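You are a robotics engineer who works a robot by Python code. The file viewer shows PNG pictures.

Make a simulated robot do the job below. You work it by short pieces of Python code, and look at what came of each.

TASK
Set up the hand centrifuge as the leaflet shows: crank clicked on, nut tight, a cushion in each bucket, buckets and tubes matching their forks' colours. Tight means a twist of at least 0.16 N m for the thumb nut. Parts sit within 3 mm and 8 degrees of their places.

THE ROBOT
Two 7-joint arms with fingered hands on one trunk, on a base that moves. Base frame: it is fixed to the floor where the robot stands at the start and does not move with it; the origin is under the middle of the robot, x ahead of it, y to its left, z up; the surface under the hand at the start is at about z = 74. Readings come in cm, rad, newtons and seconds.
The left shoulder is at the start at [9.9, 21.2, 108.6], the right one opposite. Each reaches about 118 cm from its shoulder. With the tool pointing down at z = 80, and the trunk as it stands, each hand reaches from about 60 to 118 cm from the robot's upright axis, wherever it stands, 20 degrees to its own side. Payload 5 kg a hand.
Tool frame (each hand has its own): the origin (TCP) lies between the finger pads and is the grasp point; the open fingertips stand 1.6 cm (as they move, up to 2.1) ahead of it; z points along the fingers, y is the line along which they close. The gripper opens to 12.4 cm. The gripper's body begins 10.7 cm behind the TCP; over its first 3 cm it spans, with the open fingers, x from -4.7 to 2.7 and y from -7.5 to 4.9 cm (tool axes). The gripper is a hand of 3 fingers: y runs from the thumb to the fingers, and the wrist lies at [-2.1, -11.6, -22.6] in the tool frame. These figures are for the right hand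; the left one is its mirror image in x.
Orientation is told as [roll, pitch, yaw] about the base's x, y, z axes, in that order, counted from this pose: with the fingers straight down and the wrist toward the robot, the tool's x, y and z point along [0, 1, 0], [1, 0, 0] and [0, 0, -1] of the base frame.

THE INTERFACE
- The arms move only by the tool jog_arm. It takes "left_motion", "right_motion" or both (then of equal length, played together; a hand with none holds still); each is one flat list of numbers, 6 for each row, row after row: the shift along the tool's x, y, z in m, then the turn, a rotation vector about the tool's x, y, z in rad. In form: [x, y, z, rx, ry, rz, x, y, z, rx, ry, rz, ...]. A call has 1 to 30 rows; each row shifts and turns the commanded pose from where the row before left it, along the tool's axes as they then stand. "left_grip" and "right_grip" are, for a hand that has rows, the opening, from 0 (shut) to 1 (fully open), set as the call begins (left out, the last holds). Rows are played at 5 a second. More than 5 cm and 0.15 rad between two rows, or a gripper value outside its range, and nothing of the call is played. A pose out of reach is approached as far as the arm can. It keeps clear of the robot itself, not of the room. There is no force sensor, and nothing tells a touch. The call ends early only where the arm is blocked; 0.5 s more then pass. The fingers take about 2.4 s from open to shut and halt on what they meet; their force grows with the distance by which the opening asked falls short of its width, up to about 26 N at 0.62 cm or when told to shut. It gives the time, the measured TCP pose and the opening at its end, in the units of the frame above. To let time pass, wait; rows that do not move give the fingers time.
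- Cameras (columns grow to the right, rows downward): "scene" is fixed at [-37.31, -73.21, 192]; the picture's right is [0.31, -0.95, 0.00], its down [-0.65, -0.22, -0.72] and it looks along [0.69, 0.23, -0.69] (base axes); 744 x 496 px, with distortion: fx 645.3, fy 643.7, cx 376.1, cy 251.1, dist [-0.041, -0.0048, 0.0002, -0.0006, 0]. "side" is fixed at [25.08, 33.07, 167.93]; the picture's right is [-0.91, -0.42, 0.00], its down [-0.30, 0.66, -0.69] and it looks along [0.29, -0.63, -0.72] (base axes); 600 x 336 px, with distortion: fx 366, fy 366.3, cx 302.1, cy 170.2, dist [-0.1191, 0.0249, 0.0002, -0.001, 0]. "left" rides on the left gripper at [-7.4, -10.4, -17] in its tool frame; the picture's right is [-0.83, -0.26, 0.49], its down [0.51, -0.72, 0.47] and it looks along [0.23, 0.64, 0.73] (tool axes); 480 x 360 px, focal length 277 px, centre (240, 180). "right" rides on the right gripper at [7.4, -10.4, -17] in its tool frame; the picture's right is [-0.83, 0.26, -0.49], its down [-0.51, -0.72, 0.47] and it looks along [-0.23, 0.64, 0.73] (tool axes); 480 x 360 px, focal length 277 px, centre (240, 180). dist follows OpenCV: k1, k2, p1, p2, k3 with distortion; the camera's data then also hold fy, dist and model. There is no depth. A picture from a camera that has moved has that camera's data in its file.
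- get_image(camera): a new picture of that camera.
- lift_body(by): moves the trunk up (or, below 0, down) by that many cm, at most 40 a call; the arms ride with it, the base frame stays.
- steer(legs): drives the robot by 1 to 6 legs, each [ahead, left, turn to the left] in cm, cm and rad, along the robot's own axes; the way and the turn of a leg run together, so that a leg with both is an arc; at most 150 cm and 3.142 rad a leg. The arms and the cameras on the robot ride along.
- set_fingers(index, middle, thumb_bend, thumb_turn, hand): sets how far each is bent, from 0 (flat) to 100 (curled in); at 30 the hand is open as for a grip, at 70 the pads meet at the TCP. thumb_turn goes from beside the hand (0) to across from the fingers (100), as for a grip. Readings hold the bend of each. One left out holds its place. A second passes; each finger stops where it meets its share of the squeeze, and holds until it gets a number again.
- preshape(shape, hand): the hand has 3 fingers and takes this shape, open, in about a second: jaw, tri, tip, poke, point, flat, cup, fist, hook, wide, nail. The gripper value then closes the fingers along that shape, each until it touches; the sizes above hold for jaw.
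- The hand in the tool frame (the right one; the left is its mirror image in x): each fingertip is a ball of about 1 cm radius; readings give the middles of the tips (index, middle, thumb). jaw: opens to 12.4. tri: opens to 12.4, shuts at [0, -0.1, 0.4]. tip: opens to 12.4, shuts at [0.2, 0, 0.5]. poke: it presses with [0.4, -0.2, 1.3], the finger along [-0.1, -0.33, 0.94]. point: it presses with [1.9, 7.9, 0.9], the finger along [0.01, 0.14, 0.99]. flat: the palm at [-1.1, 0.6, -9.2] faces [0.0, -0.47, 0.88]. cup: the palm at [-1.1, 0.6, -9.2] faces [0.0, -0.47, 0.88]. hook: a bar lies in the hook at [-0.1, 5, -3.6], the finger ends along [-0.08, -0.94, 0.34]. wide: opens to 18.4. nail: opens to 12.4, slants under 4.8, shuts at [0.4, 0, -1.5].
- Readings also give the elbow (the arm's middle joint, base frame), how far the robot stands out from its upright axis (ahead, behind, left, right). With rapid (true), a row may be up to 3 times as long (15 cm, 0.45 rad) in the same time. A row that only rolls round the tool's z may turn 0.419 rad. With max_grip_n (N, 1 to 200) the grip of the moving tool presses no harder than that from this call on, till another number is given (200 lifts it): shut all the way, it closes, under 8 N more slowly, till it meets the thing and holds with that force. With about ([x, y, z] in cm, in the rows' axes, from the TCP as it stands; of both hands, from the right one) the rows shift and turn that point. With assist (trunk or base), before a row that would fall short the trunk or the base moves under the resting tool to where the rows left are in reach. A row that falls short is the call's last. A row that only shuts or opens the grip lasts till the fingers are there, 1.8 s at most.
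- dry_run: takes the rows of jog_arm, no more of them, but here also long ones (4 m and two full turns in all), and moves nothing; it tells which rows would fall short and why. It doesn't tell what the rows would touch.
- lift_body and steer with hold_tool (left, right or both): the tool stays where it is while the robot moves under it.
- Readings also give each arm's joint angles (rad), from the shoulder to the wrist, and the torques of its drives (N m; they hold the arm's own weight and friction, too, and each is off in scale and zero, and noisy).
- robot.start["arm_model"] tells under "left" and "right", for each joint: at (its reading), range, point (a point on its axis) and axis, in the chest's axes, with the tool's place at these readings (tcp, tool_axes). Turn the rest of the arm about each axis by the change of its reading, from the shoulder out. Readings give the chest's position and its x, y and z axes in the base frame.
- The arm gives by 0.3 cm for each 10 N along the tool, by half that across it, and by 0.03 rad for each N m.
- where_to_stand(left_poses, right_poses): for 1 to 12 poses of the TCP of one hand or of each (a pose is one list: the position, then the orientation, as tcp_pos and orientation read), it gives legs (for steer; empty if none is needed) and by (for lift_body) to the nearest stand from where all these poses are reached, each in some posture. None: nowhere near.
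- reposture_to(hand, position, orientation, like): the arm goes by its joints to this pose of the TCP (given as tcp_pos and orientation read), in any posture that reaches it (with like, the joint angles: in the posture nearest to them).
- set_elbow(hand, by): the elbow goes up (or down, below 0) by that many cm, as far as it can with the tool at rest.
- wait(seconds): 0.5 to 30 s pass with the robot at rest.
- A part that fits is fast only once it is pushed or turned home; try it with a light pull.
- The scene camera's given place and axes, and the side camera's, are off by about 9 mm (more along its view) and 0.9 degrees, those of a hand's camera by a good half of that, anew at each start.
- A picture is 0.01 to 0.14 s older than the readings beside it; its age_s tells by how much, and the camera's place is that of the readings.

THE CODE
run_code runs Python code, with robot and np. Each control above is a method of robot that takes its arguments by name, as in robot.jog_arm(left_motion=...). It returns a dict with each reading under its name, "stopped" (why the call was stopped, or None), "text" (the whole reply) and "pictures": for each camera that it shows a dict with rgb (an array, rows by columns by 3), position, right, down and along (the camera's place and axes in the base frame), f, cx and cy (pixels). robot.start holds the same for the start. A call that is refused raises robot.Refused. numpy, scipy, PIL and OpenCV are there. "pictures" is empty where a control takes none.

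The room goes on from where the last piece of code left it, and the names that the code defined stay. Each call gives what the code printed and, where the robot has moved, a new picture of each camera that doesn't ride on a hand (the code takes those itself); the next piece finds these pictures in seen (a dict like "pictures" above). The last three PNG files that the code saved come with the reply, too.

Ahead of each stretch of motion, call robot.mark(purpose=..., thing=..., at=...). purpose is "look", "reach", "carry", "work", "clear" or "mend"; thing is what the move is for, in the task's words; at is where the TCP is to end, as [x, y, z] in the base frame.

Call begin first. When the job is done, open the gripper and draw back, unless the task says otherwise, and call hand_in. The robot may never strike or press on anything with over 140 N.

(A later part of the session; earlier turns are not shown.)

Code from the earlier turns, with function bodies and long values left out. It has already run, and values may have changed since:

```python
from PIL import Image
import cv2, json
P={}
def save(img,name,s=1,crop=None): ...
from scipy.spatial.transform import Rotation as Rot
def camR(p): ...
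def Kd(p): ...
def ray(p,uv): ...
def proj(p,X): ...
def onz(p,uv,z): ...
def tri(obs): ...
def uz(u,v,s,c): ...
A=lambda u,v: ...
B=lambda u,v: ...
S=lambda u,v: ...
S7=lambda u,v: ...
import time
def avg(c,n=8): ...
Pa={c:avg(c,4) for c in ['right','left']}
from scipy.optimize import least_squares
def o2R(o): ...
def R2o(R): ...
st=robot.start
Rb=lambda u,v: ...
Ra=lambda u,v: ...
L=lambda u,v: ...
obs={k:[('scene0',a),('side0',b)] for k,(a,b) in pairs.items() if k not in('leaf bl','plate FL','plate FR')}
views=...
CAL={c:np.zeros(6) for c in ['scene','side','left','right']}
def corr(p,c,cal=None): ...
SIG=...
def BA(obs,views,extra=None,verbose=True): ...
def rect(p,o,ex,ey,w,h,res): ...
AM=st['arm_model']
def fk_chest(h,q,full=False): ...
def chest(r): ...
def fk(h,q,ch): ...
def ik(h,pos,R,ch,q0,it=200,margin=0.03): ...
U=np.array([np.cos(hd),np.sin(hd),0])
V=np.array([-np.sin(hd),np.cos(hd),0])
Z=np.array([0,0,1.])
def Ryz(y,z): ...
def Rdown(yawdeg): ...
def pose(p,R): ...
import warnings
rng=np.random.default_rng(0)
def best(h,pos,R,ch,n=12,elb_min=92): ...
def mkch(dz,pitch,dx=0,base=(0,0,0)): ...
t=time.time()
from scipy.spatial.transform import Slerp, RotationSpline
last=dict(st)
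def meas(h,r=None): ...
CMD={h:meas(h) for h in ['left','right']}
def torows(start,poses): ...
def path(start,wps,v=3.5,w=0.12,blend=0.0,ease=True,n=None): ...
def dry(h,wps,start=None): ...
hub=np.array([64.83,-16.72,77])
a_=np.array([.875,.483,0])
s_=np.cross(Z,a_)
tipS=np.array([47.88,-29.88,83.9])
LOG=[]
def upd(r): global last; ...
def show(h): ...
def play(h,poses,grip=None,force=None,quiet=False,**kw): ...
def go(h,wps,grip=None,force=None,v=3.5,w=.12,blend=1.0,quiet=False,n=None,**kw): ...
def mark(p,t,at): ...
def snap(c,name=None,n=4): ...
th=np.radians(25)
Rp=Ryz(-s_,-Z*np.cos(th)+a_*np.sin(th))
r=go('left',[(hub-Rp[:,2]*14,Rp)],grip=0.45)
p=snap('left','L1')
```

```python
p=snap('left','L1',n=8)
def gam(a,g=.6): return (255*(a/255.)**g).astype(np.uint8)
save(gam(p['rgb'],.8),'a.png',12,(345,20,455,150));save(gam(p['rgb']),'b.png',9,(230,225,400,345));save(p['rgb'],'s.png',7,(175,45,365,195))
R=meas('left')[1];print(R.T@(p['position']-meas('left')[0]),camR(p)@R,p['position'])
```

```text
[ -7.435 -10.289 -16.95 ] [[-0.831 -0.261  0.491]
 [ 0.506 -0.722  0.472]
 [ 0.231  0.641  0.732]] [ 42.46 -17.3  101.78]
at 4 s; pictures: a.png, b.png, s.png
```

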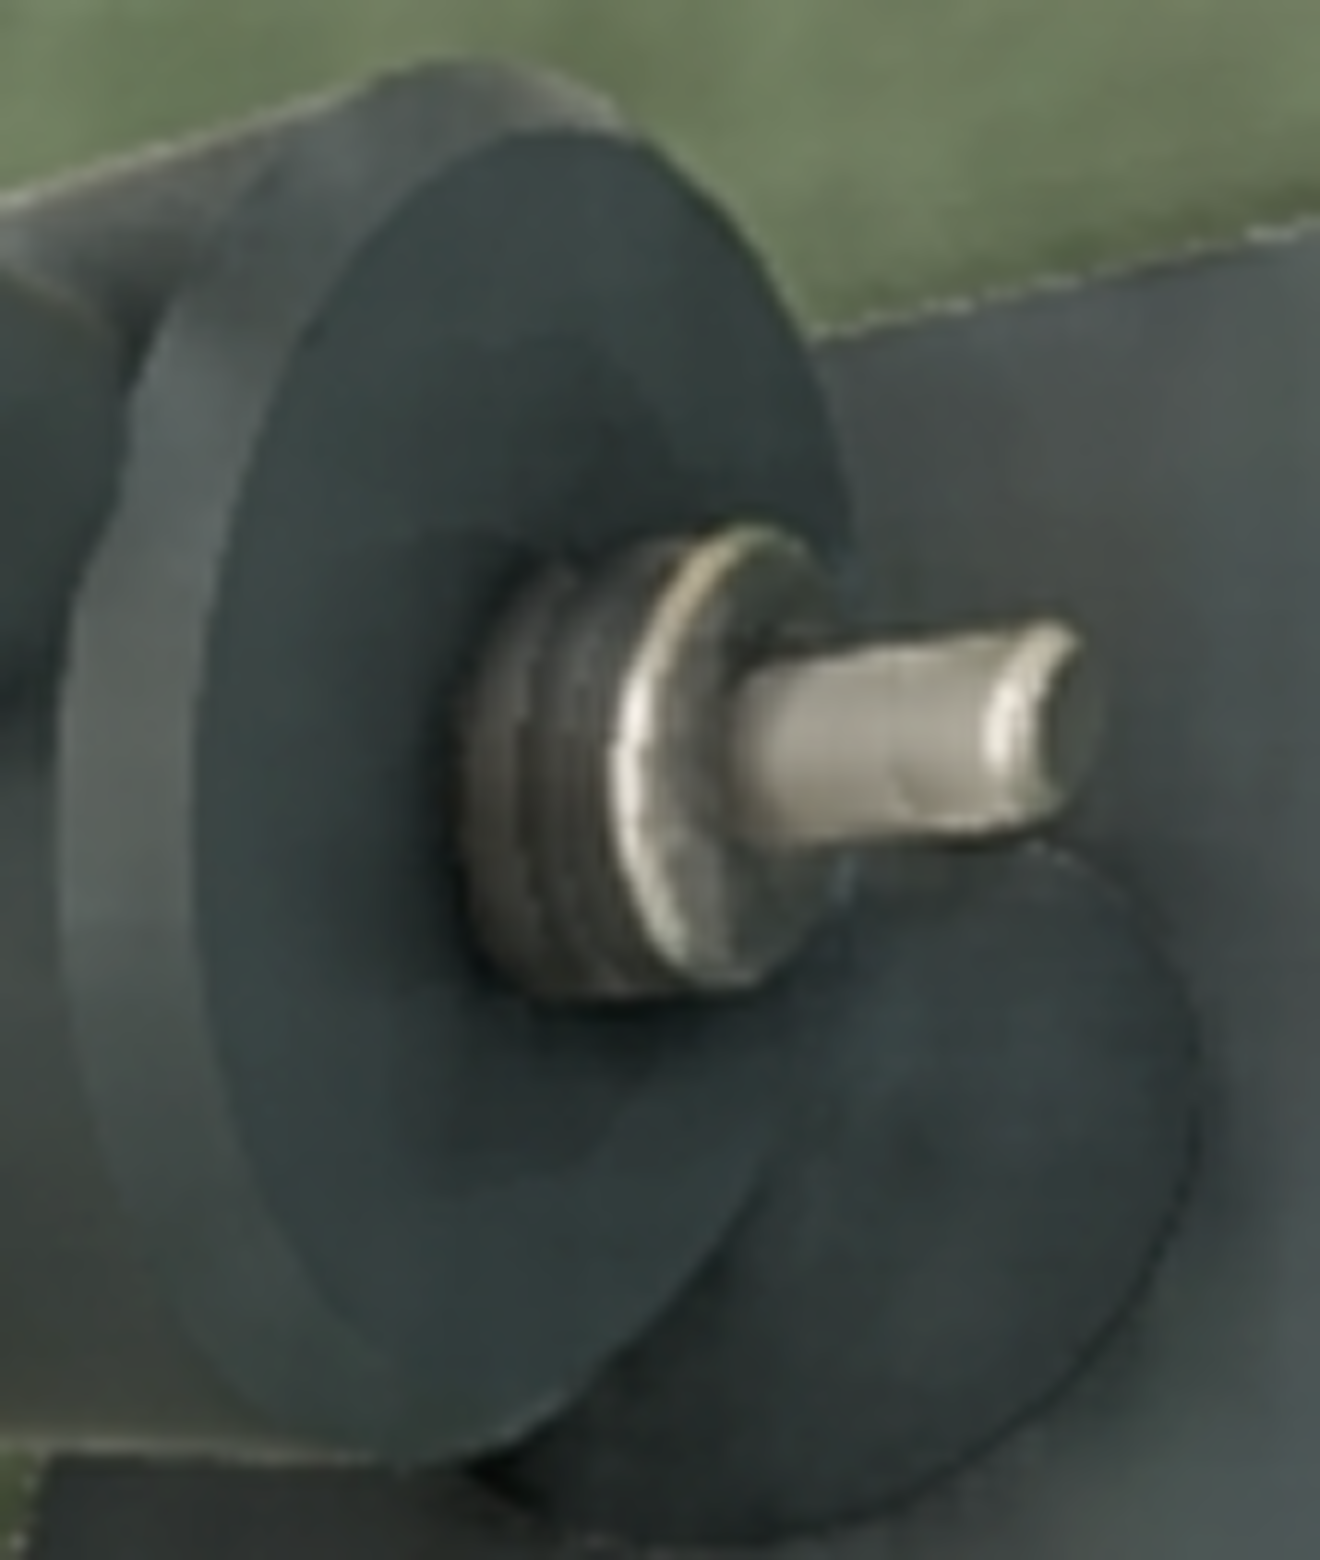

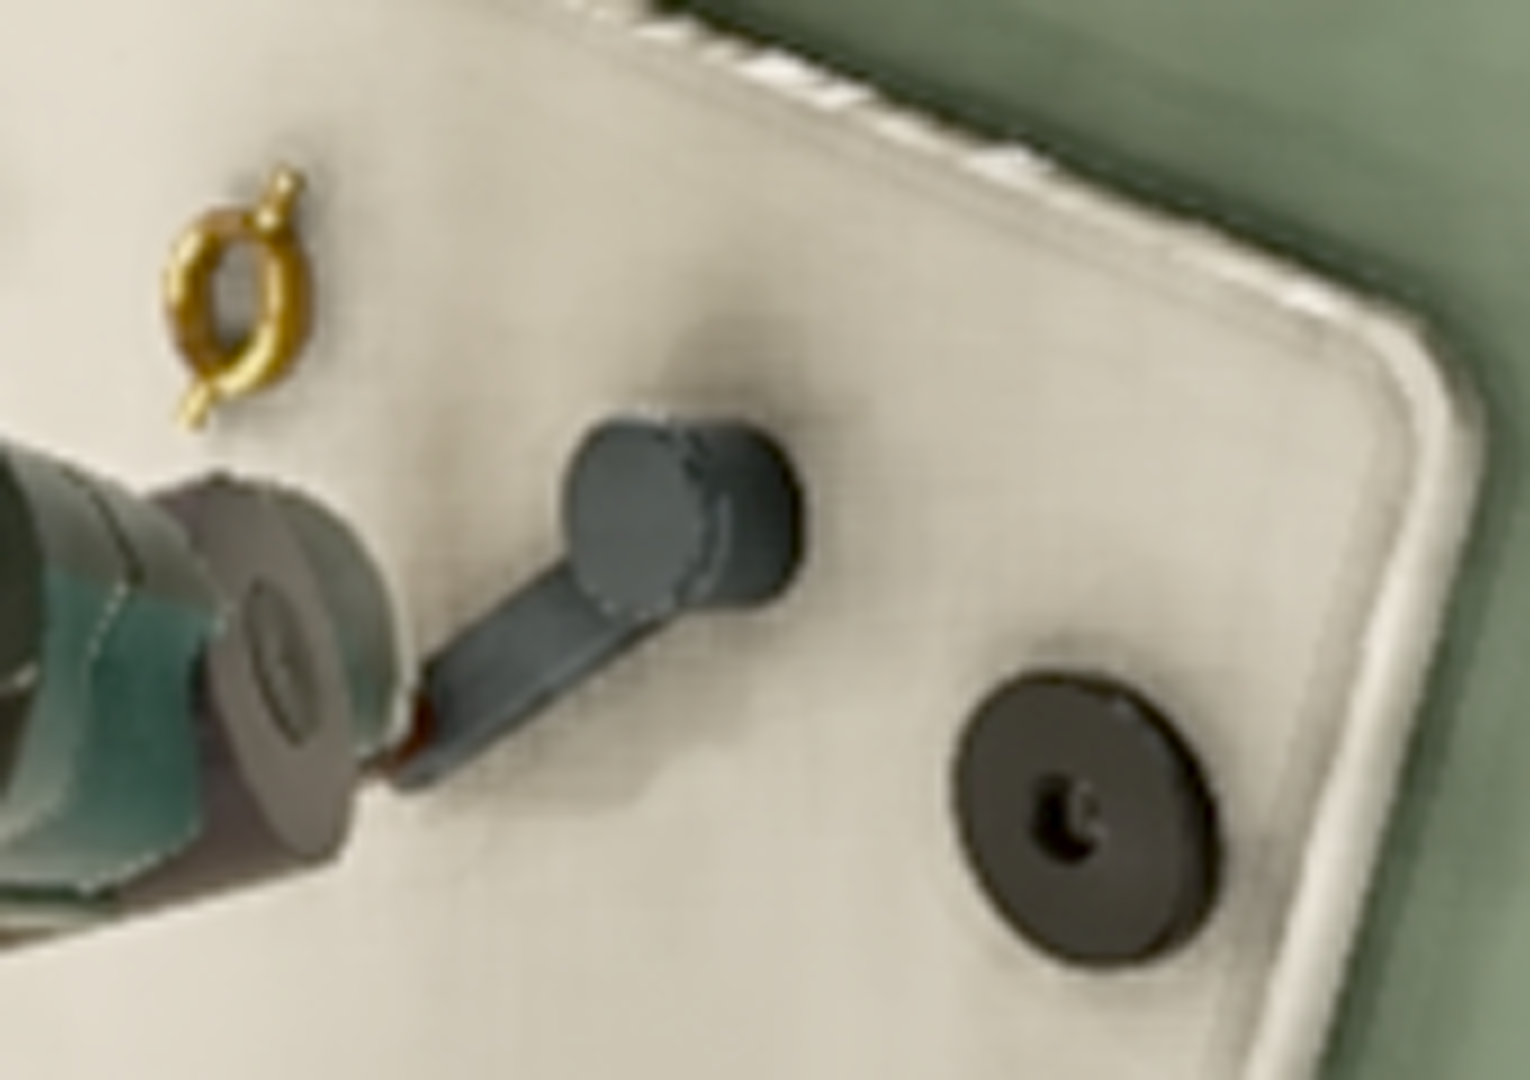

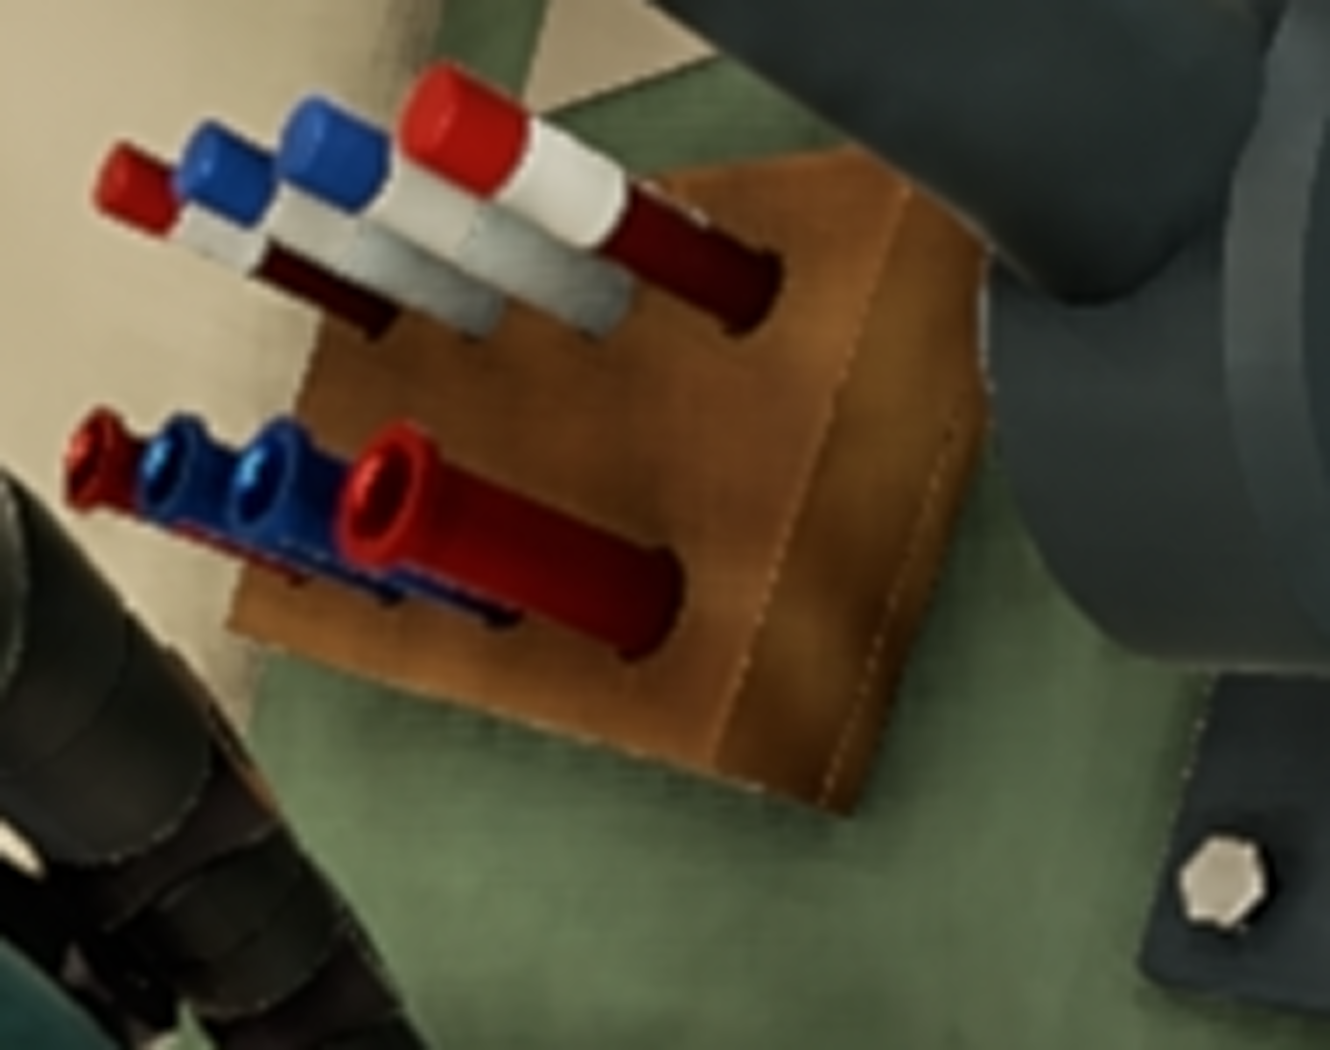

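```python
a12=lambda u,v:uz(u,v,12,(345,20));b9=lambda u,v:uz(u,v,9,(230,225));s7=lambda u,v:uz(u,v,7,(175,45))
obs['crank shaft tip'].append(('L1',a12(1066,712)))
obs['washer'].append(('L1',b9(1070,817)));obs['ring4'].append(('L1',b9(238,303)))
obs['crank hub'].append(('L1',b9(637,520)))
for k,uv in dict(bR1=(383,494),bB1=(263,480),bB2=(170,468),bR2=(92,458),tR1=(432,108),tB1=(305,135),tB2=(200,158),tR2=(116,175)).items(): obs[k].append(('L1',s7(*uv)))
obs['boltBL']=[('side0',S(697,566)),('L1',s7(1222,882))]
obs['rack c']=[o for o in obs['rack c'] if o[0]!='right0']+[('L1',s7(712,772))]
cal,X=BA(obs,views)
CAL.update(cal)
pc=corr(views['L1'][1],'left');t,R=meas('left')
def circ(c,n,r,k=48):
    n=np.array(n,float);n/=np.linalg.norm(n);e=np.cross(n,[0.3,0.5,0.8]);e/=np.linalg.norm(e);f=np.cross(n,e)
    a=np.linspace(0,2*np.pi,k+1);return np.array(c)+r*(np.outer(np.cos(a),e)+np.outer(np.sin(a),f))
def ball(p,c,r=1.):
    d=np.array(c)-p['position'];L_=np.linalg.norm(d);return circ(np.array(c)-d/L_*r*r/L_,d,r*np.sqrt(1-r*r/L_**2))
def over(p,curves,name,s,crop,g=.75,grid=False):
    a=cv2.resize(gam(p['rgb'],g)[crop[1]:crop[3],crop[0]:crop[2]],None,fx=s,fy=s,interpolation=cv2.INTER_CUBIC)
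    for i,c in enumerate(curves):
        col=(255,0,255)
        if isinstance(c,tuple): c,col=c
        uv=(proj(p,c)-crop[:2]+.5)*s-.5
        if len(uv)==1: cv2.drawMarker(a,tuple(np.round(uv[0]).astype(int)),col,cv2.MARKER_CROSS,12,1)
        else: cv2.polylines(a,[np.round(uv*16).astype(np.int32)],False,col,1,cv2.LINE_AA,4)
    Image.fromarray(a).save(name)
over(pc,[ball(pc,t+R@np.array(x)) for x in last['left_fingertips']]+[circ(X['crank hub'],Z,1.05),circ(X['crank hub']-1.7*Z,Z,1.05),circ(X['washer'],Z,1.4),X['crank knob top']],'a.png',7,(195,165,385,345))
```

```text
scene [0.262 0.135 1.04 ] [-0.26   0.51   0.224]
side [ 0.25   0.32  -1.234] [-0.319  0.018  0.125]
left [-0.563 -0.06   0.454] [ 0.091 -0.106  0.298]
right [0.084 0.116 0.048] [-0.048  0.245 -0.203]
spindle tip [ 52.12  -31.4   101.456] [[0.0, -0.1], [0.1, 0.1]]
collar [ 52.052 -31.428  98.025] [[0.1, -0.2], [0.1, 0.2]]
crank shaft tip [ 47.866 -29.63   83.289] [[-0.5, 0.6], [0.7, 0.2], [-0.3, -0.0]]
boltFL [ 43.27  -21.264  76.2  ] [[0.1, -0.1], [0.1, 0.1]]
boltFR [ 38.716 -31.912  76.067] [[0.1, -0.1], [0.1, 0.1]]
washer [ 60.513 -13.571  75.499] [[0.4, 0.1], [0.0, -0.3], [0.0, 0.2]]
cushA [62.485 -7.521 75.981] [[-0.0, 0.0], [-0.0, -0.0]]
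cushB [ 74.295 -13.937  75.94 ] [[0.2, -0.0], [0.2, 0.0], [-0.1, 0.0]]
ring1 [68.692 -3.468 75.619] [[0.0, -0.0], [0.0, 0.1]]
ring2 [68.684  3.574 75.641] [[-0.0, 0.0], [-0.0, -0.0]]
ring3 [ 85.082 -20.988  75.637] [[-0.1, -0.0], [-0.1, 0.3], [-0.0, -0.1], [0.2, -0.2]]
ring4 [ 74.707 -19.125  75.5  ] [[0.2, 0.4], [-0.2, 0.1], [-0.0, 0.2], [-0.2, -0.0]]
crank hub [ 65.267 -16.362  76.905] [[-0.0, 0.1], [-0.2, -0.4], [0.1, 0.1]]
crank knob top [ 70.408 -13.485  80.309] [[0.0, -0.1], [0.0, 0.1]]
bR1 [ 68.918 -36.037  85.088] [[0.2, 0.2], [-0.2, 0.2], [-0.1, -0.0], [-0.1, -0.1]]
bB1 [ 73.324 -38.42   85.062] [[-0.1, -0.1], [-0.2, -0.1], [0.0, -0.1], [0.2, -0.1]]
bB2 [ 77.707 -40.795  85.039] [[0.1, 0.2], [-0.1, 0.2], [-0.0, -0.0], [-0.2, -0.0]]
bR2 [ 82.113 -43.2    85.002] [[-0.0, 0.4], [-0.3, 0.0], [-0.0, 0.1], [-0.2, -0.1]]
tR1 [ 65.81 -41.63  86.5 ] [[0.0, 0.1], [0.2, -0.4], [-0.0, 0.0], [-0.0, 0.1]]
tB1 [ 70.21  -44.038  86.456] [[-0.0, -0.1], [0.1, -0.1], [-0.0, 0.1], [-0.0, 0.1]]
tB2 [ 74.609 -46.377  86.474] [[0.1, -0.1], [-0.2, -0.3], [-0.3, 0.1], [0.0, 0.0]]
tR2 [ 78.989 -48.773  86.458] [[0.1, 0.1], [-0.1, -0.2], [-0.1, -0.0], [0.0, -0.0]]
tray corner [ 88.394 -31.857  75.597] [[-0.1, -0.2], [0.6, -0.1], [0.3, 0.1], [-0.3, 0.2]]
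tray c2 [ 55.722 -17.938  75.385] [[-0.0, 0.0], [-0.0, -0.0]]
rack c [ 67.307 -32.035  78.316] [[-0.2, -1.6], [-1.2, -0.1], [0.8, -0.4]]
rotor c [87.448 -9.881 76.184] [[-0.1, 0.0], [0.0, -0.0]]
cushC [95.186 -2.592 75.753] [[-0.1, -0.0], [0.1, -0.1]]
tray c3 [101.702  -1.127  75.352] [[-0.2, 0.0], [0.1, -0.1]]
boltBR [ 54.053 -38.391  76.029] [[0.1, 0.1], [-0.0, -0.0]]
leaf bl [ 60.752 -48.788  75.124] [[-0.2, -0.3], [0.5, -0.2], [1.8, 1.4]]
leaf TL [ 74.4   -54.852 101.023] [[0.1, -0.1], [0.1, 0.3]]
leaf BR [ 44.326 -87.634  74.803] [[-0.1, 0.1], [-0.1, -0.2]]
rack c2 [ 61.507 -42.442  78.572] [[-0.1, -0.1], [-0.1, 0.3], [-0.3, -0.2]]
boltBL [ 58.629 -27.974  76.1  ] [[-0.1, -0.3], [0.1, 0.1]]
at 4 s; pictures: a.png
```

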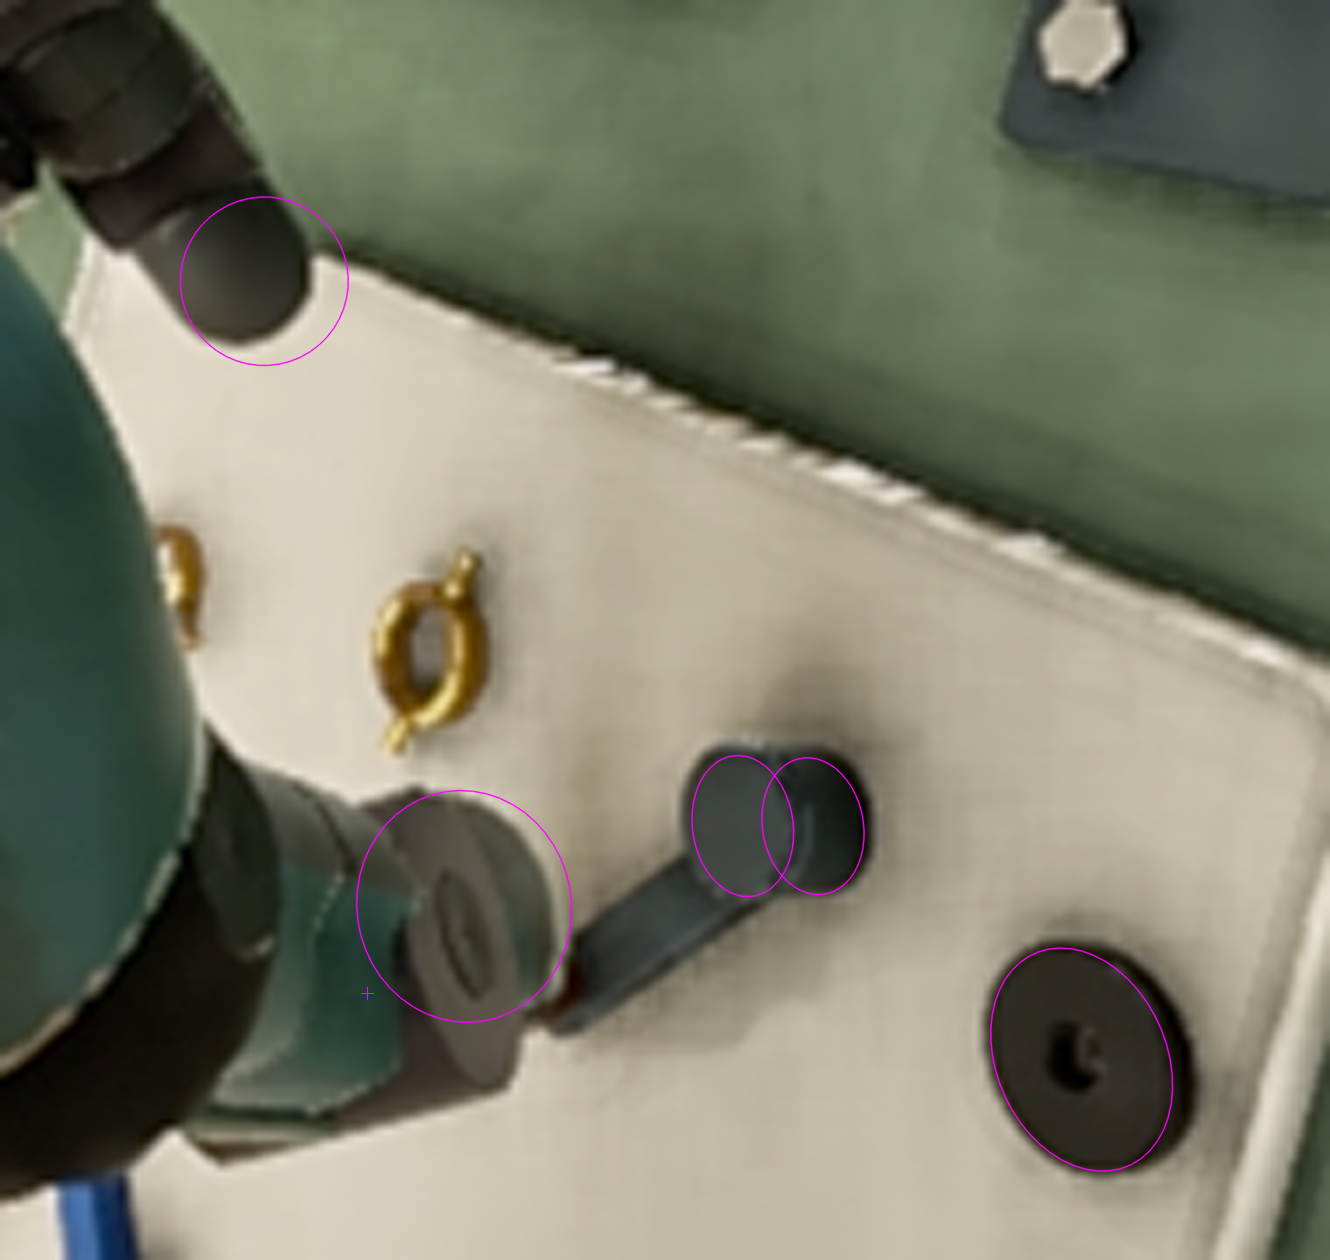

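```python
def tipsW(h,r): 
    t,R=meas(h,r);return [t+R@np.array(x) for x in r[h+'_fingertips']]
def tile(names,out,cols=2):
    ims=[np.array(Image.open(n)) for n in names];H=max(i.shape[0] for i in ims);W=max(i.shape[1] for i in ims)
    rows=(len(ims)+cols-1)//cols;a=np.zeros((rows*H,cols*W,3),np.uint8)
    for k,i in enumerate(ims): a[k//cols*H:k//cols*H+i.shape[0],k%cols*W:k%cols*W+i.shape[1]]=i
    Image.fromarray(a).save(out)
import os
os.makedirs('/tmp/w',exist_ok=True)
items=[(Pa['left'],'left','left',(180,140,250,210)),(Pa['right'],'right','right',(230,135,300,205)),(P['scene'],'scene','left',(245,75,315,145)),(P['side'],'side','right',(345,5,415,75))]
for i,(p,c,h,cr) in enumerate(items):
    q=corr(p,c);over(q,[ball(q,x,.95) for x in tipsW(h,st)],f'/tmp/w/{i}.png',10,cr,g=.7)
tile([f'/tmp/w/{i}.png' for i in range(4)],'a.png')
```

```text
at 4 s; pictures: 2.png, 3.png, a.png
```

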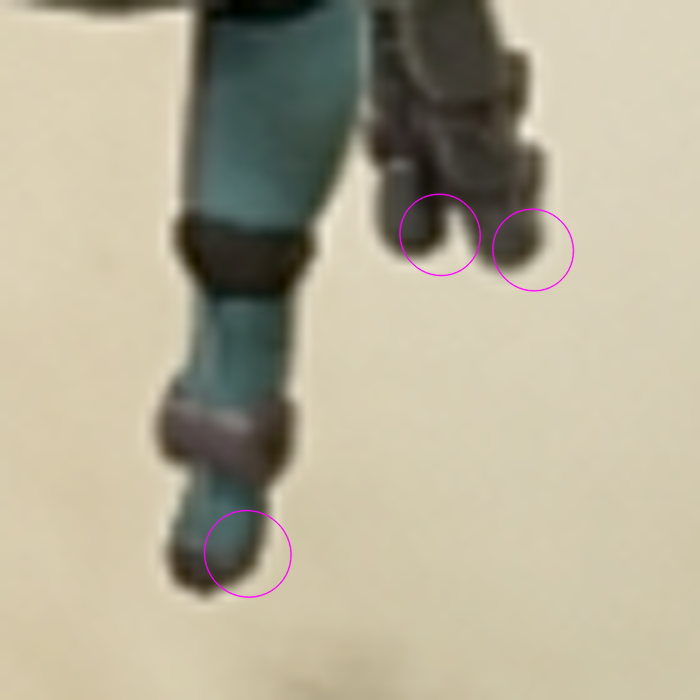

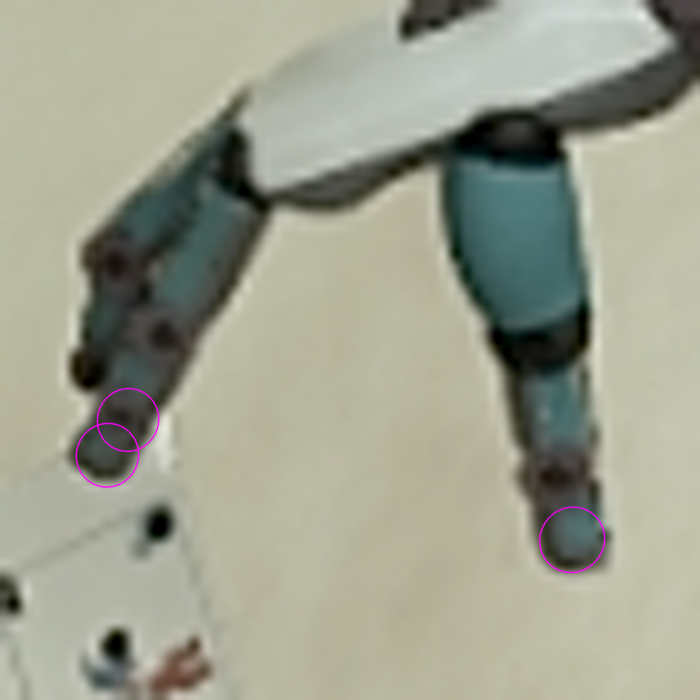

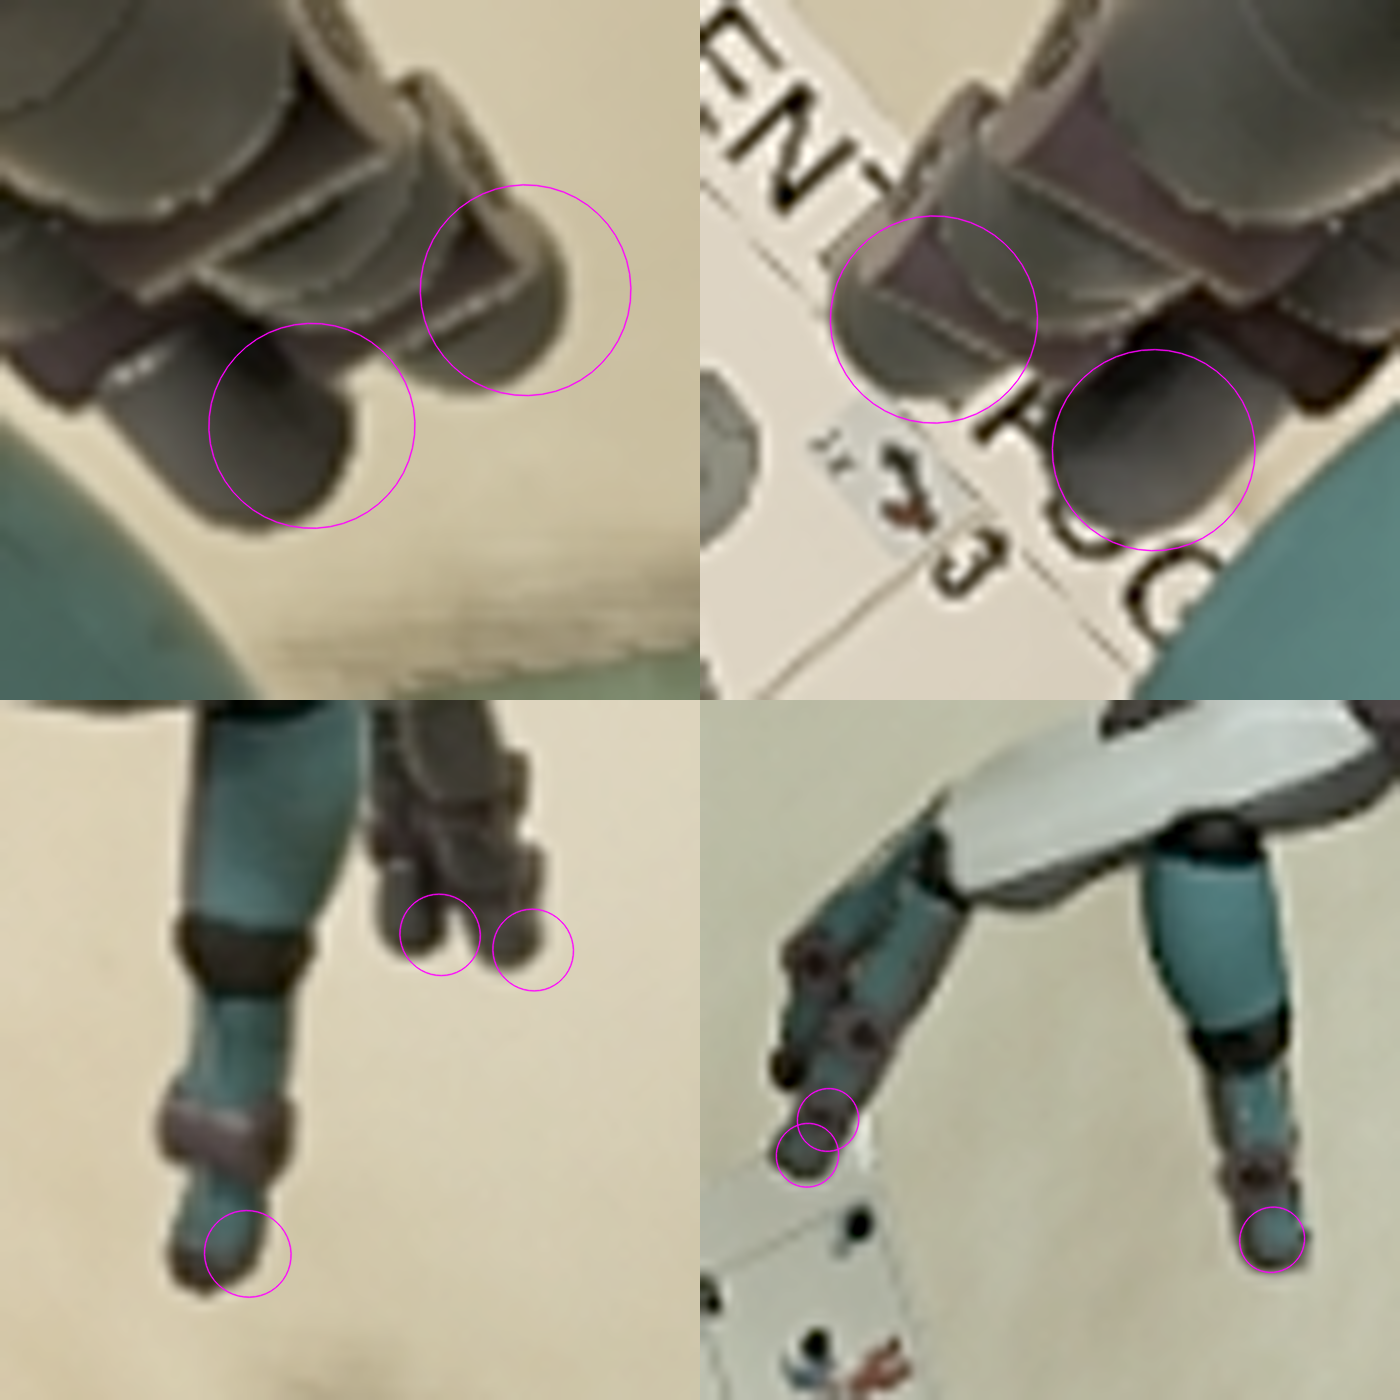

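```python
def over(p,curves,name,s,crop,g=.75):
    crop=[int(c) for c in crop];H,W=p['rgb'].shape[:2]
    img=cv2.copyMakeBorder(gam(p['rgb'],g),200,200,200,200,cv2.BORDER_CONSTANT)
    a=cv2.resize(img[crop[1]+200:crop[3]+200,crop[0]+200:crop[2]+200],None,fx=s,fy=s,interpolation=cv2.INTER_CUBIC)
    for i,c in enumerate(curves):
        col=(255,0,255)
        if isinstance(c,tuple): c,col=c
        uv=(proj(p,c)-crop[:2]+.5)*s-.5
        if np.abs(uv).max()>1e5: continue
        if len(uv)==1: cv2.drawMarker(a,tuple(int(x) for x in np.round(uv[0])),col,cv2.MARKER_CROSS,12,1)
        else: cv2.polylines(a,[np.round(uv*16).astype(np.int32)],False,col,1,cv2.LINE_AA,4)
    if name: Image.fromarray(a).save(name)
    return a
def tile(ims,out,cols=2):
    H=max(i.shape[0] for i in ims);W=max(i.shape[1] for i in ims)
    rows=(len(ims)+cols-1)//cols;a=np.zeros((rows*H,cols*W,3),np.uint8)
    for k,i in enumerate(ims): a[k//cols*H:k//cols*H+i.shape[0],k%cols*W:k%cols*W+i.shape[1]]=i
    Image.fromarray(a).save(out)
def fproj(p,Xs):
    Xc=(np.atleast_2d(Xs)-p['position'])@camR(p).T
    x=Xc[:,0]/Xc[:,2];y=Xc[:,1]/Xc[:,2]
    if 'dist' in p:
        d=p['dist'];r2=x*x+y*y;k=1+d[0]*r2+d[1]*r2*r2
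        x,y=x*k+2*d[2]*x*y+d[3]*(r2+2*x*x),y*k+d[2]*(r2+2*y*y)+2*d[3]*x*y
    return np.c_[p['f']*x+p['cx'],p.get('fy',p['f'])*y+p['cy']]
proj=lambda p,Xs: fproj(p,np.array(Xs,float))
# nominal mount (tool frame)
MR={'left':np.array([[-.8304,-.2608,.4924],[.5068,-.7215,.4717],[.2323,.6413,.7313]])}
u_,_,v_=np.linalg.svd(MR['left']);MR['left']=u_@v_
Mx=np.diag([-1,1,1.]);MR['right']=np.diag([-1,1,1.])@MR['left']@Mx
MP={'left':np.array([-7.38,-10.39,-16.98]),'right':np.array([7.38,-10.39,-16.98])}
def campose(h,t,R,p=None):
    q=dict(p or {'f':276.7,'cx':240.,'cy':180.});q['position']=t+R@MP[h];q['right'],q['down'],q['along']=MR[h]@R.T;return q
def tool_from_cam(h,p):
    R=(MR[h].T@camR(p)).T;u_,_,v_=np.linalg.svd(R);R=u_@v_;return p['position']-R@MP[h],R
def fused(name):
    c,p,m=views[name];t2,R2=tool_from_cam(c,p)
    return (m[0]+t2)/2,Rot.from_matrix([m[1],R2]).mean().as_matrix()
VD={}   # per-view pose corrections
def vpose(name,vd=None):
    t,R=fused(name);d=(vd if vd is not None else VD).get(name,np.zeros(6))
    return t+d[:3],Rot.from_rotvec(d[3:]).as_matrix()@R
def cam(name,cal=None,vd=None):
    c,p,m=views[name]
    if m is not None: p=campose(c,*vpose(name,vd),p)
    return corr(p,c,cal)
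tipobs=[]  # (view, hand, tool-frame point, pose view name, uv, sigma)
T10=lambda c:(lambda u,v:uz(u,v,10,c))
fl,fr=st['left_fingertips'],st['right_fingertips']
tipobs+=[('left0',fl[0],'left0',T10((180,140))(468,292),.6),('left0',fl[1],'left0',T10((180,140))(257,433),.6),
('right0',fr[0],'right0',T10((230,135))(231,300),.6),('right0',fr[1],'right0',T10((230,135))(443,437),.6),
('scene0',fl[2],'left0',T10((245,75))(212,548),.6),('scene0',fl[0],'left0',T10((245,75))(506,232),.6),('scene0',fl[1],'left0',T10((245,75))(410,220),.6),
('side0',fr[2],'right0',T10((345,5))(571,540),.5),('side0',fr[0],'right0',T10((345,5))(104,452),.5),
('L1',last['left_fingertips'][0],'L1',uz(235,270,7,(195,165)),.6)]
for k in ['rack c','leaf bl']: obs.pop(k)
level=[['ring1','ring2','ring3','ring4'],['boltFL','boltFR','boltBL','boltBR'],['bR1','bB1','bB2','bR2'],['tR1','tB1','tB2','tR2'],['cushA','cushB','cushC']]
plumb=[['spindle tip','collar']]
from scipy.sparse import lil_matrix
def BA(verbose=True,extra=None):
    global X
    names=list(obs);cs=list(CAL);hv=[v for v in views if views[v][2] is not None and (any(v==o[0] for k in obs for o in obs[k]) or any(v in(o[0],o[2]) for o in tipobs))]
    X0=[tri([(cam(o[0]),o[1]) for o in obs[k]])[0] for k in names]
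    byv={}
    for i,k in enumerate(names):
        for o in obs[k]: byv.setdefault(o[0],[]).append((i,o[1],o[2] if len(o)>2 else .4))
    nv=24+6*len(hv)
    def unpack(x): return {c:x[6*i:6*i+6] for i,c in enumerate(cs)},{v:x[24+6*i:30+6*i] for i,v in enumerate(hv)},x[nv:].reshape(-1,3)
    ix={k:i for i,k in enumerate(names)}
    cache={}
    def getcam(v,cal,vd):
        key=(v,cal[views[v][0]].tobytes(),vd[v].tobytes() if v in vd else 0)
        if key not in cache:
            if len(cache)>3000: cache.clear()
            cache[key]=(cam(v,cal,vd),vpose(v,vd) if v in vd else None)
        return cache[key]
    def f(x):
        cal,vd,Xs=unpack(x);r=[]
        for v,l in byv.items():
            r.append(((proj(getcam(v,cal,vd)[0],Xs[[a[0] for a in l]])-np.array([a[1] for a in l]))/np.array([a[2] for a in l])[:,None]).ravel())
        for v,pt,pv,uv,sg in tipobs:
            t,R=getcam(pv,cal,vd)[1];r.append((proj(getcam(v,cal,vd)[0],t+R@np.array(pt))[0]-uv)/sg)
        for c in cs:r.append(cal[c]/SIG[c])
        for v in hv:r.append(vd[v]/[.04,.04,.04,.0012,.0012,.0012])
        for g in level:
            z=Xs[[ix[k] for k in g if k in ix],2];r.append((z-z.mean())/.05)
        for g in plumb:
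            z=Xs[[ix[k] for k in g],:2];r.append((z-z.mean(0)).ravel()/.02)
        if extra: r.append(np.ravel(extra(dict(zip(names,Xs)))))
        return np.concatenate(r)
    s=least_squares(f,np.r_[np.concatenate([CAL[c] for c in cs]),np.concatenate([VD.get(v,np.zeros(6)) for v in hv]),np.ravel(X0)],loss='soft_l1',f_scale=2,x_scale='jac',max_nfev=30)
    cal,vd,Xs=unpack(s.x);CAL.update(cal);VD.update(vd);X=dict(zip(names,Xs))
    sd=np.sqrt(np.diag(np.linalg.inv(s.jac.T@s.jac)))
    for i,c in enumerate(cs): print(c,cal[c][:3],np.degrees(cal[c][3:]),'sd',sd[6*i:6*i+3],np.degrees(sd[6*i+3:6*i+6]))
    for i,k in enumerate(names):
        if verbose is True or (verbose and k in verbose): print(k,X[k],'sd',sd[nv+3*i:nv+3*i+3].round(2),[np.round(proj(cam(o[0]),X[k])[0]-o[1],1).tolist() for o in obs[k]])
    print('tips',[np.round(proj(cam(v),vpose(pv)[0]+vpose(pv)[1]@np.array(pt))[0]-uv,1).tolist() for v,pt,pv,uv,sg in tipobs])
    print('cost',2*s.cost,'dof',len(s.fun)-len(s.x))
    return s
t0=time.time();s=BA();print(time.time()-t0);print(VD)
```

```text
scene [0.361 0.084 0.93 ] [-0.412  0.618  0.418] sd [0.401 0.36  0.32 ] [0.134 0.159 0.133]
side [-0.131  0.447 -1.347] [-0.327  0.178  0.199] sd [0.433 0.41  0.214] [0.2   0.215 0.103]
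left [-0.24   0.103  1.   ] [ 0.423 -0.026  0.338] sd [0.075 0.082 0.136] [0.169 0.148 0.15 ]
right [0.058 0.144 0.155] [-0.419  0.478 -0.215] sd [0.122 0.094 0.235] [0.18  0.224 0.15 ]
spindle tip [ 52.302 -31.662 101.   ] sd [0.12 0.1  0.15] [[0.0, 0.0], [0.2, -0.0]]
collar [ 52.299 -31.664  97.506] sd [0.12 0.1  0.16] [[0.1, -0.2], [-0.0, 0.2]]
crank shaft tip [ 48.086 -29.792  82.611] sd [0.11 0.13 0.18] [[-0.6, 0.8], [0.5, 0.4], [-0.3, -0.1]]
boltFL [ 43.456 -21.408  75.558] sd [0.14 0.13 0.18] [[0.1, 0.0], [-0.0, 0.1]]
boltFR [ 38.799 -32.097  75.548] sd [0.14 0.13 0.18] [[-0.0, -0.1], [0.1, -0.0]]
washer [ 60.827 -13.717  74.845] sd [0.16 0.08 0.22] [[0.3, 0.0], [-0.1, -0.4], [0.1, 0.2]]
cushA [62.859 -7.653 75.229] sd [0.16 0.12 0.19] [[0.0, 0.2], [-0.1, -0.0]]
cushB [ 74.672 -14.158  75.224] sd [0.15 0.1  0.18] [[0.2, 0.0], [0.2, -0.0], [-0.2, 0.0]]
ring1 [69.116 -3.596 74.856] sd [0.17 0.12 0.17] [[0.0, 0.0], [-0.0, 0.1]]
ring2 [69.145  3.493 74.857] sd [0.17 0.12 0.17] [[-0.0, 0.1], [-0.1, -0.0]]
ring3 [ 85.496 -21.28   74.854] sd [0.18 0.1  0.17] [[-0.1, 0.0], [0.1, 0.4], [-0.1, -0.2], [0.2, -0.3]]
ring4 [ 75.052 -19.361  74.846] sd [0.16 0.09 0.16] [[0.2, 0.2], [-0.2, 0.0], [-0.0, 0.2], [-0.2, -0.0]]
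crank hub [ 65.6   -16.538  76.237] sd [0.18 0.08 0.21] [[-0.1, 0.0], [-0.3, -0.4], [0.1, 0.0]]
crank knob top [ 70.79  -13.684  79.618] sd [0.18 0.11 0.21] [[0.0, -0.1], [0.0, 0.1]]
bR1 [ 69.202 -36.314  84.456] sd [0.13 0.09 0.11] [[0.1, 0.2], [-0.2, 0.4], [0.1, -0.0], [0.0, -0.1]]
bB1 [ 73.611 -38.733  84.444] sd [0.14 0.1  0.11] [[-0.2, -0.2], [-0.2, 0.0], [0.1, -0.1], [0.3, -0.1]]
bB2 [ 77.995 -41.142  84.435] sd [0.15 0.1  0.11] [[0.0, 0.0], [-0.0, 0.3], [0.0, -0.1], [-0.1, -0.1]]
bR2 [ 82.391 -43.579  84.424] sd [0.16 0.11 0.11] [[-0.1, 0.1], [-0.2, 0.1], [-0.0, -0.0], [-0.2, -0.2]]
tR1 [ 66.05  -41.919  85.898] sd [0.12 0.1  0.1 ] [[-0.1, -0.0], [0.1, -0.2], [0.1, 0.1], [0.1, 0.1]]
tB1 [ 70.45  -44.36   85.877] sd [0.13 0.1  0.1 ] [[-0.2, -0.3], [0.1, -0.0], [0.0, 0.1], [-0.0, -0.0]]
tB2 [ 74.865 -46.737  85.886] sd [0.14 0.1  0.1 ] [[0.1, -0.3], [-0.2, -0.2], [-0.2, 0.2], [0.1, -0.0]]
tR2 [ 79.246 -49.166  85.88 ] sd [0.15 0.11 0.11] [[0.0, -0.1], [-0.1, -0.1], [-0.1, -0.0], [0.1, -0.1]]
tray corner [ 88.774 -32.217  74.835] sd [0.19 0.12 0.18] [[-0.0, -0.2], [0.7, 0.1], [0.2, 0.0], [-0.2, 0.1]]
tray c2 [ 55.976 -18.109  74.732] sd [0.16 0.12 0.22] [[-0.1, 0.1], [-0.1, -0.1]]
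rotor c [ 87.876 -10.145  75.458] sd [0.21 0.13 0.3 ] [[-0.1, 0.0], [0.0, -0.0]]
cushC [95.55  -2.939 75.217] sd [0.21 0.13 0.19] [[-0.1, -0.3], [0.1, 0.1]]
tray c3 [102.278  -1.386  74.538] sd [0.39 0.22 0.46] [[-0.1, 0.0], [0.1, -0.1]]
boltBR [ 54.127 -38.694  75.551] sd [0.16 0.12 0.19] [[0.1, -0.0], [-0.0, -0.0]]
leaf TL [ 74.612 -55.19  100.604] sd [0.18 0.1  0.15] [[0.1, -0.1], [0.2, 0.3]]
leaf BR [ 44.222 -88.065  74.272] sd [0.25 0.23 0.29] [[-0.0, 0.0], [-0.1, -0.1]]
rack c2 [ 61.671 -42.748  77.971] sd [0.16 0.11 0.19] [[-0.1, -0.1], [-0.0, 0.3], [-0.3, -0.2]]
boltBL [ 58.823 -28.119  75.553] sd [0.15 0.12 0.19] [[-0.2, -0.3], [0.1, 0.0]]
tips [[0.2, 0.1], [-0.4, -0.2], [-0.5, 0.2], [0.3, -0.4], [1.1, -0.6], [0.1, 0.4], [0.4, 0.2], [0.1, -0.5], [0.4, -0.1], [0.4, 0.5]]
cost 59.07563345221499 dof 129
2.4417433738708496
{'left0': array([-0.008,  0.027,  0.001,  0.   , -0.   , -0.   ]), 'right0': array([ 0.003, -0.006, -0.012, -0.   ,  0.   , -0.   ]), 'L1': array([ 0.005, -0.022,  0.012, -0.   ,  0.   , -0.   ])}
at 4 s; pictures: none, as the robot has not moved
```

```python
hd=np.radians(-23.55);U=np.array([np.cos(hd),np.sin(hd),0]);V=np.array([-np.sin(hd),np.cos(hd),0])
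a_=X['crank knob top']-X['crank hub'];a_[2]=0;print(np.linalg.norm(a_));a_/=np.linalg.norm(a_);s_=np.cross(Z,a_);print(np.degrees(np.arctan2(a_[1],a_[0])))
Rp=Ryz(-s_,-Z*np.cos(th)+a_*np.sin(th))
gp=np.array([*X['crank hub'][:2],75.7])-Rp[:,2]*.55
r=go('left',[(gp-Rp[:,2]*5,Rp)],grip=0.40,v=3)
p=snap('left','L2',n=8);save(gam(p['rgb'],.8),'a.png',3)
```

```text
5.922373381938242
28.80901690223572
left t 5.0 pos [ 63.7  -17.64  80.68] err [ 0.155  0.029 -0.05 ] rot err deg [-0.065  0.117  0.4  ] w 4.8 
  tips [[0.01, 3.4, 0.57], [1.27, -0.43, -5.72], [0.01, -3.64, 0.28]] bend [53.0, 93.0, 55.0, 100.0] 
  q [1.979, 0.321, -1.508, 2.075, 0.674, -1.381, 0.567] elb [55.46, 33.03, 98.59] chest [8.42, -0.16, 109.82] 
  tau [34.52, -8.37, 23.49, 2.1, -1.01, 0.67, 0.17]
at 5 s; pictures: scene, side, a.png
```

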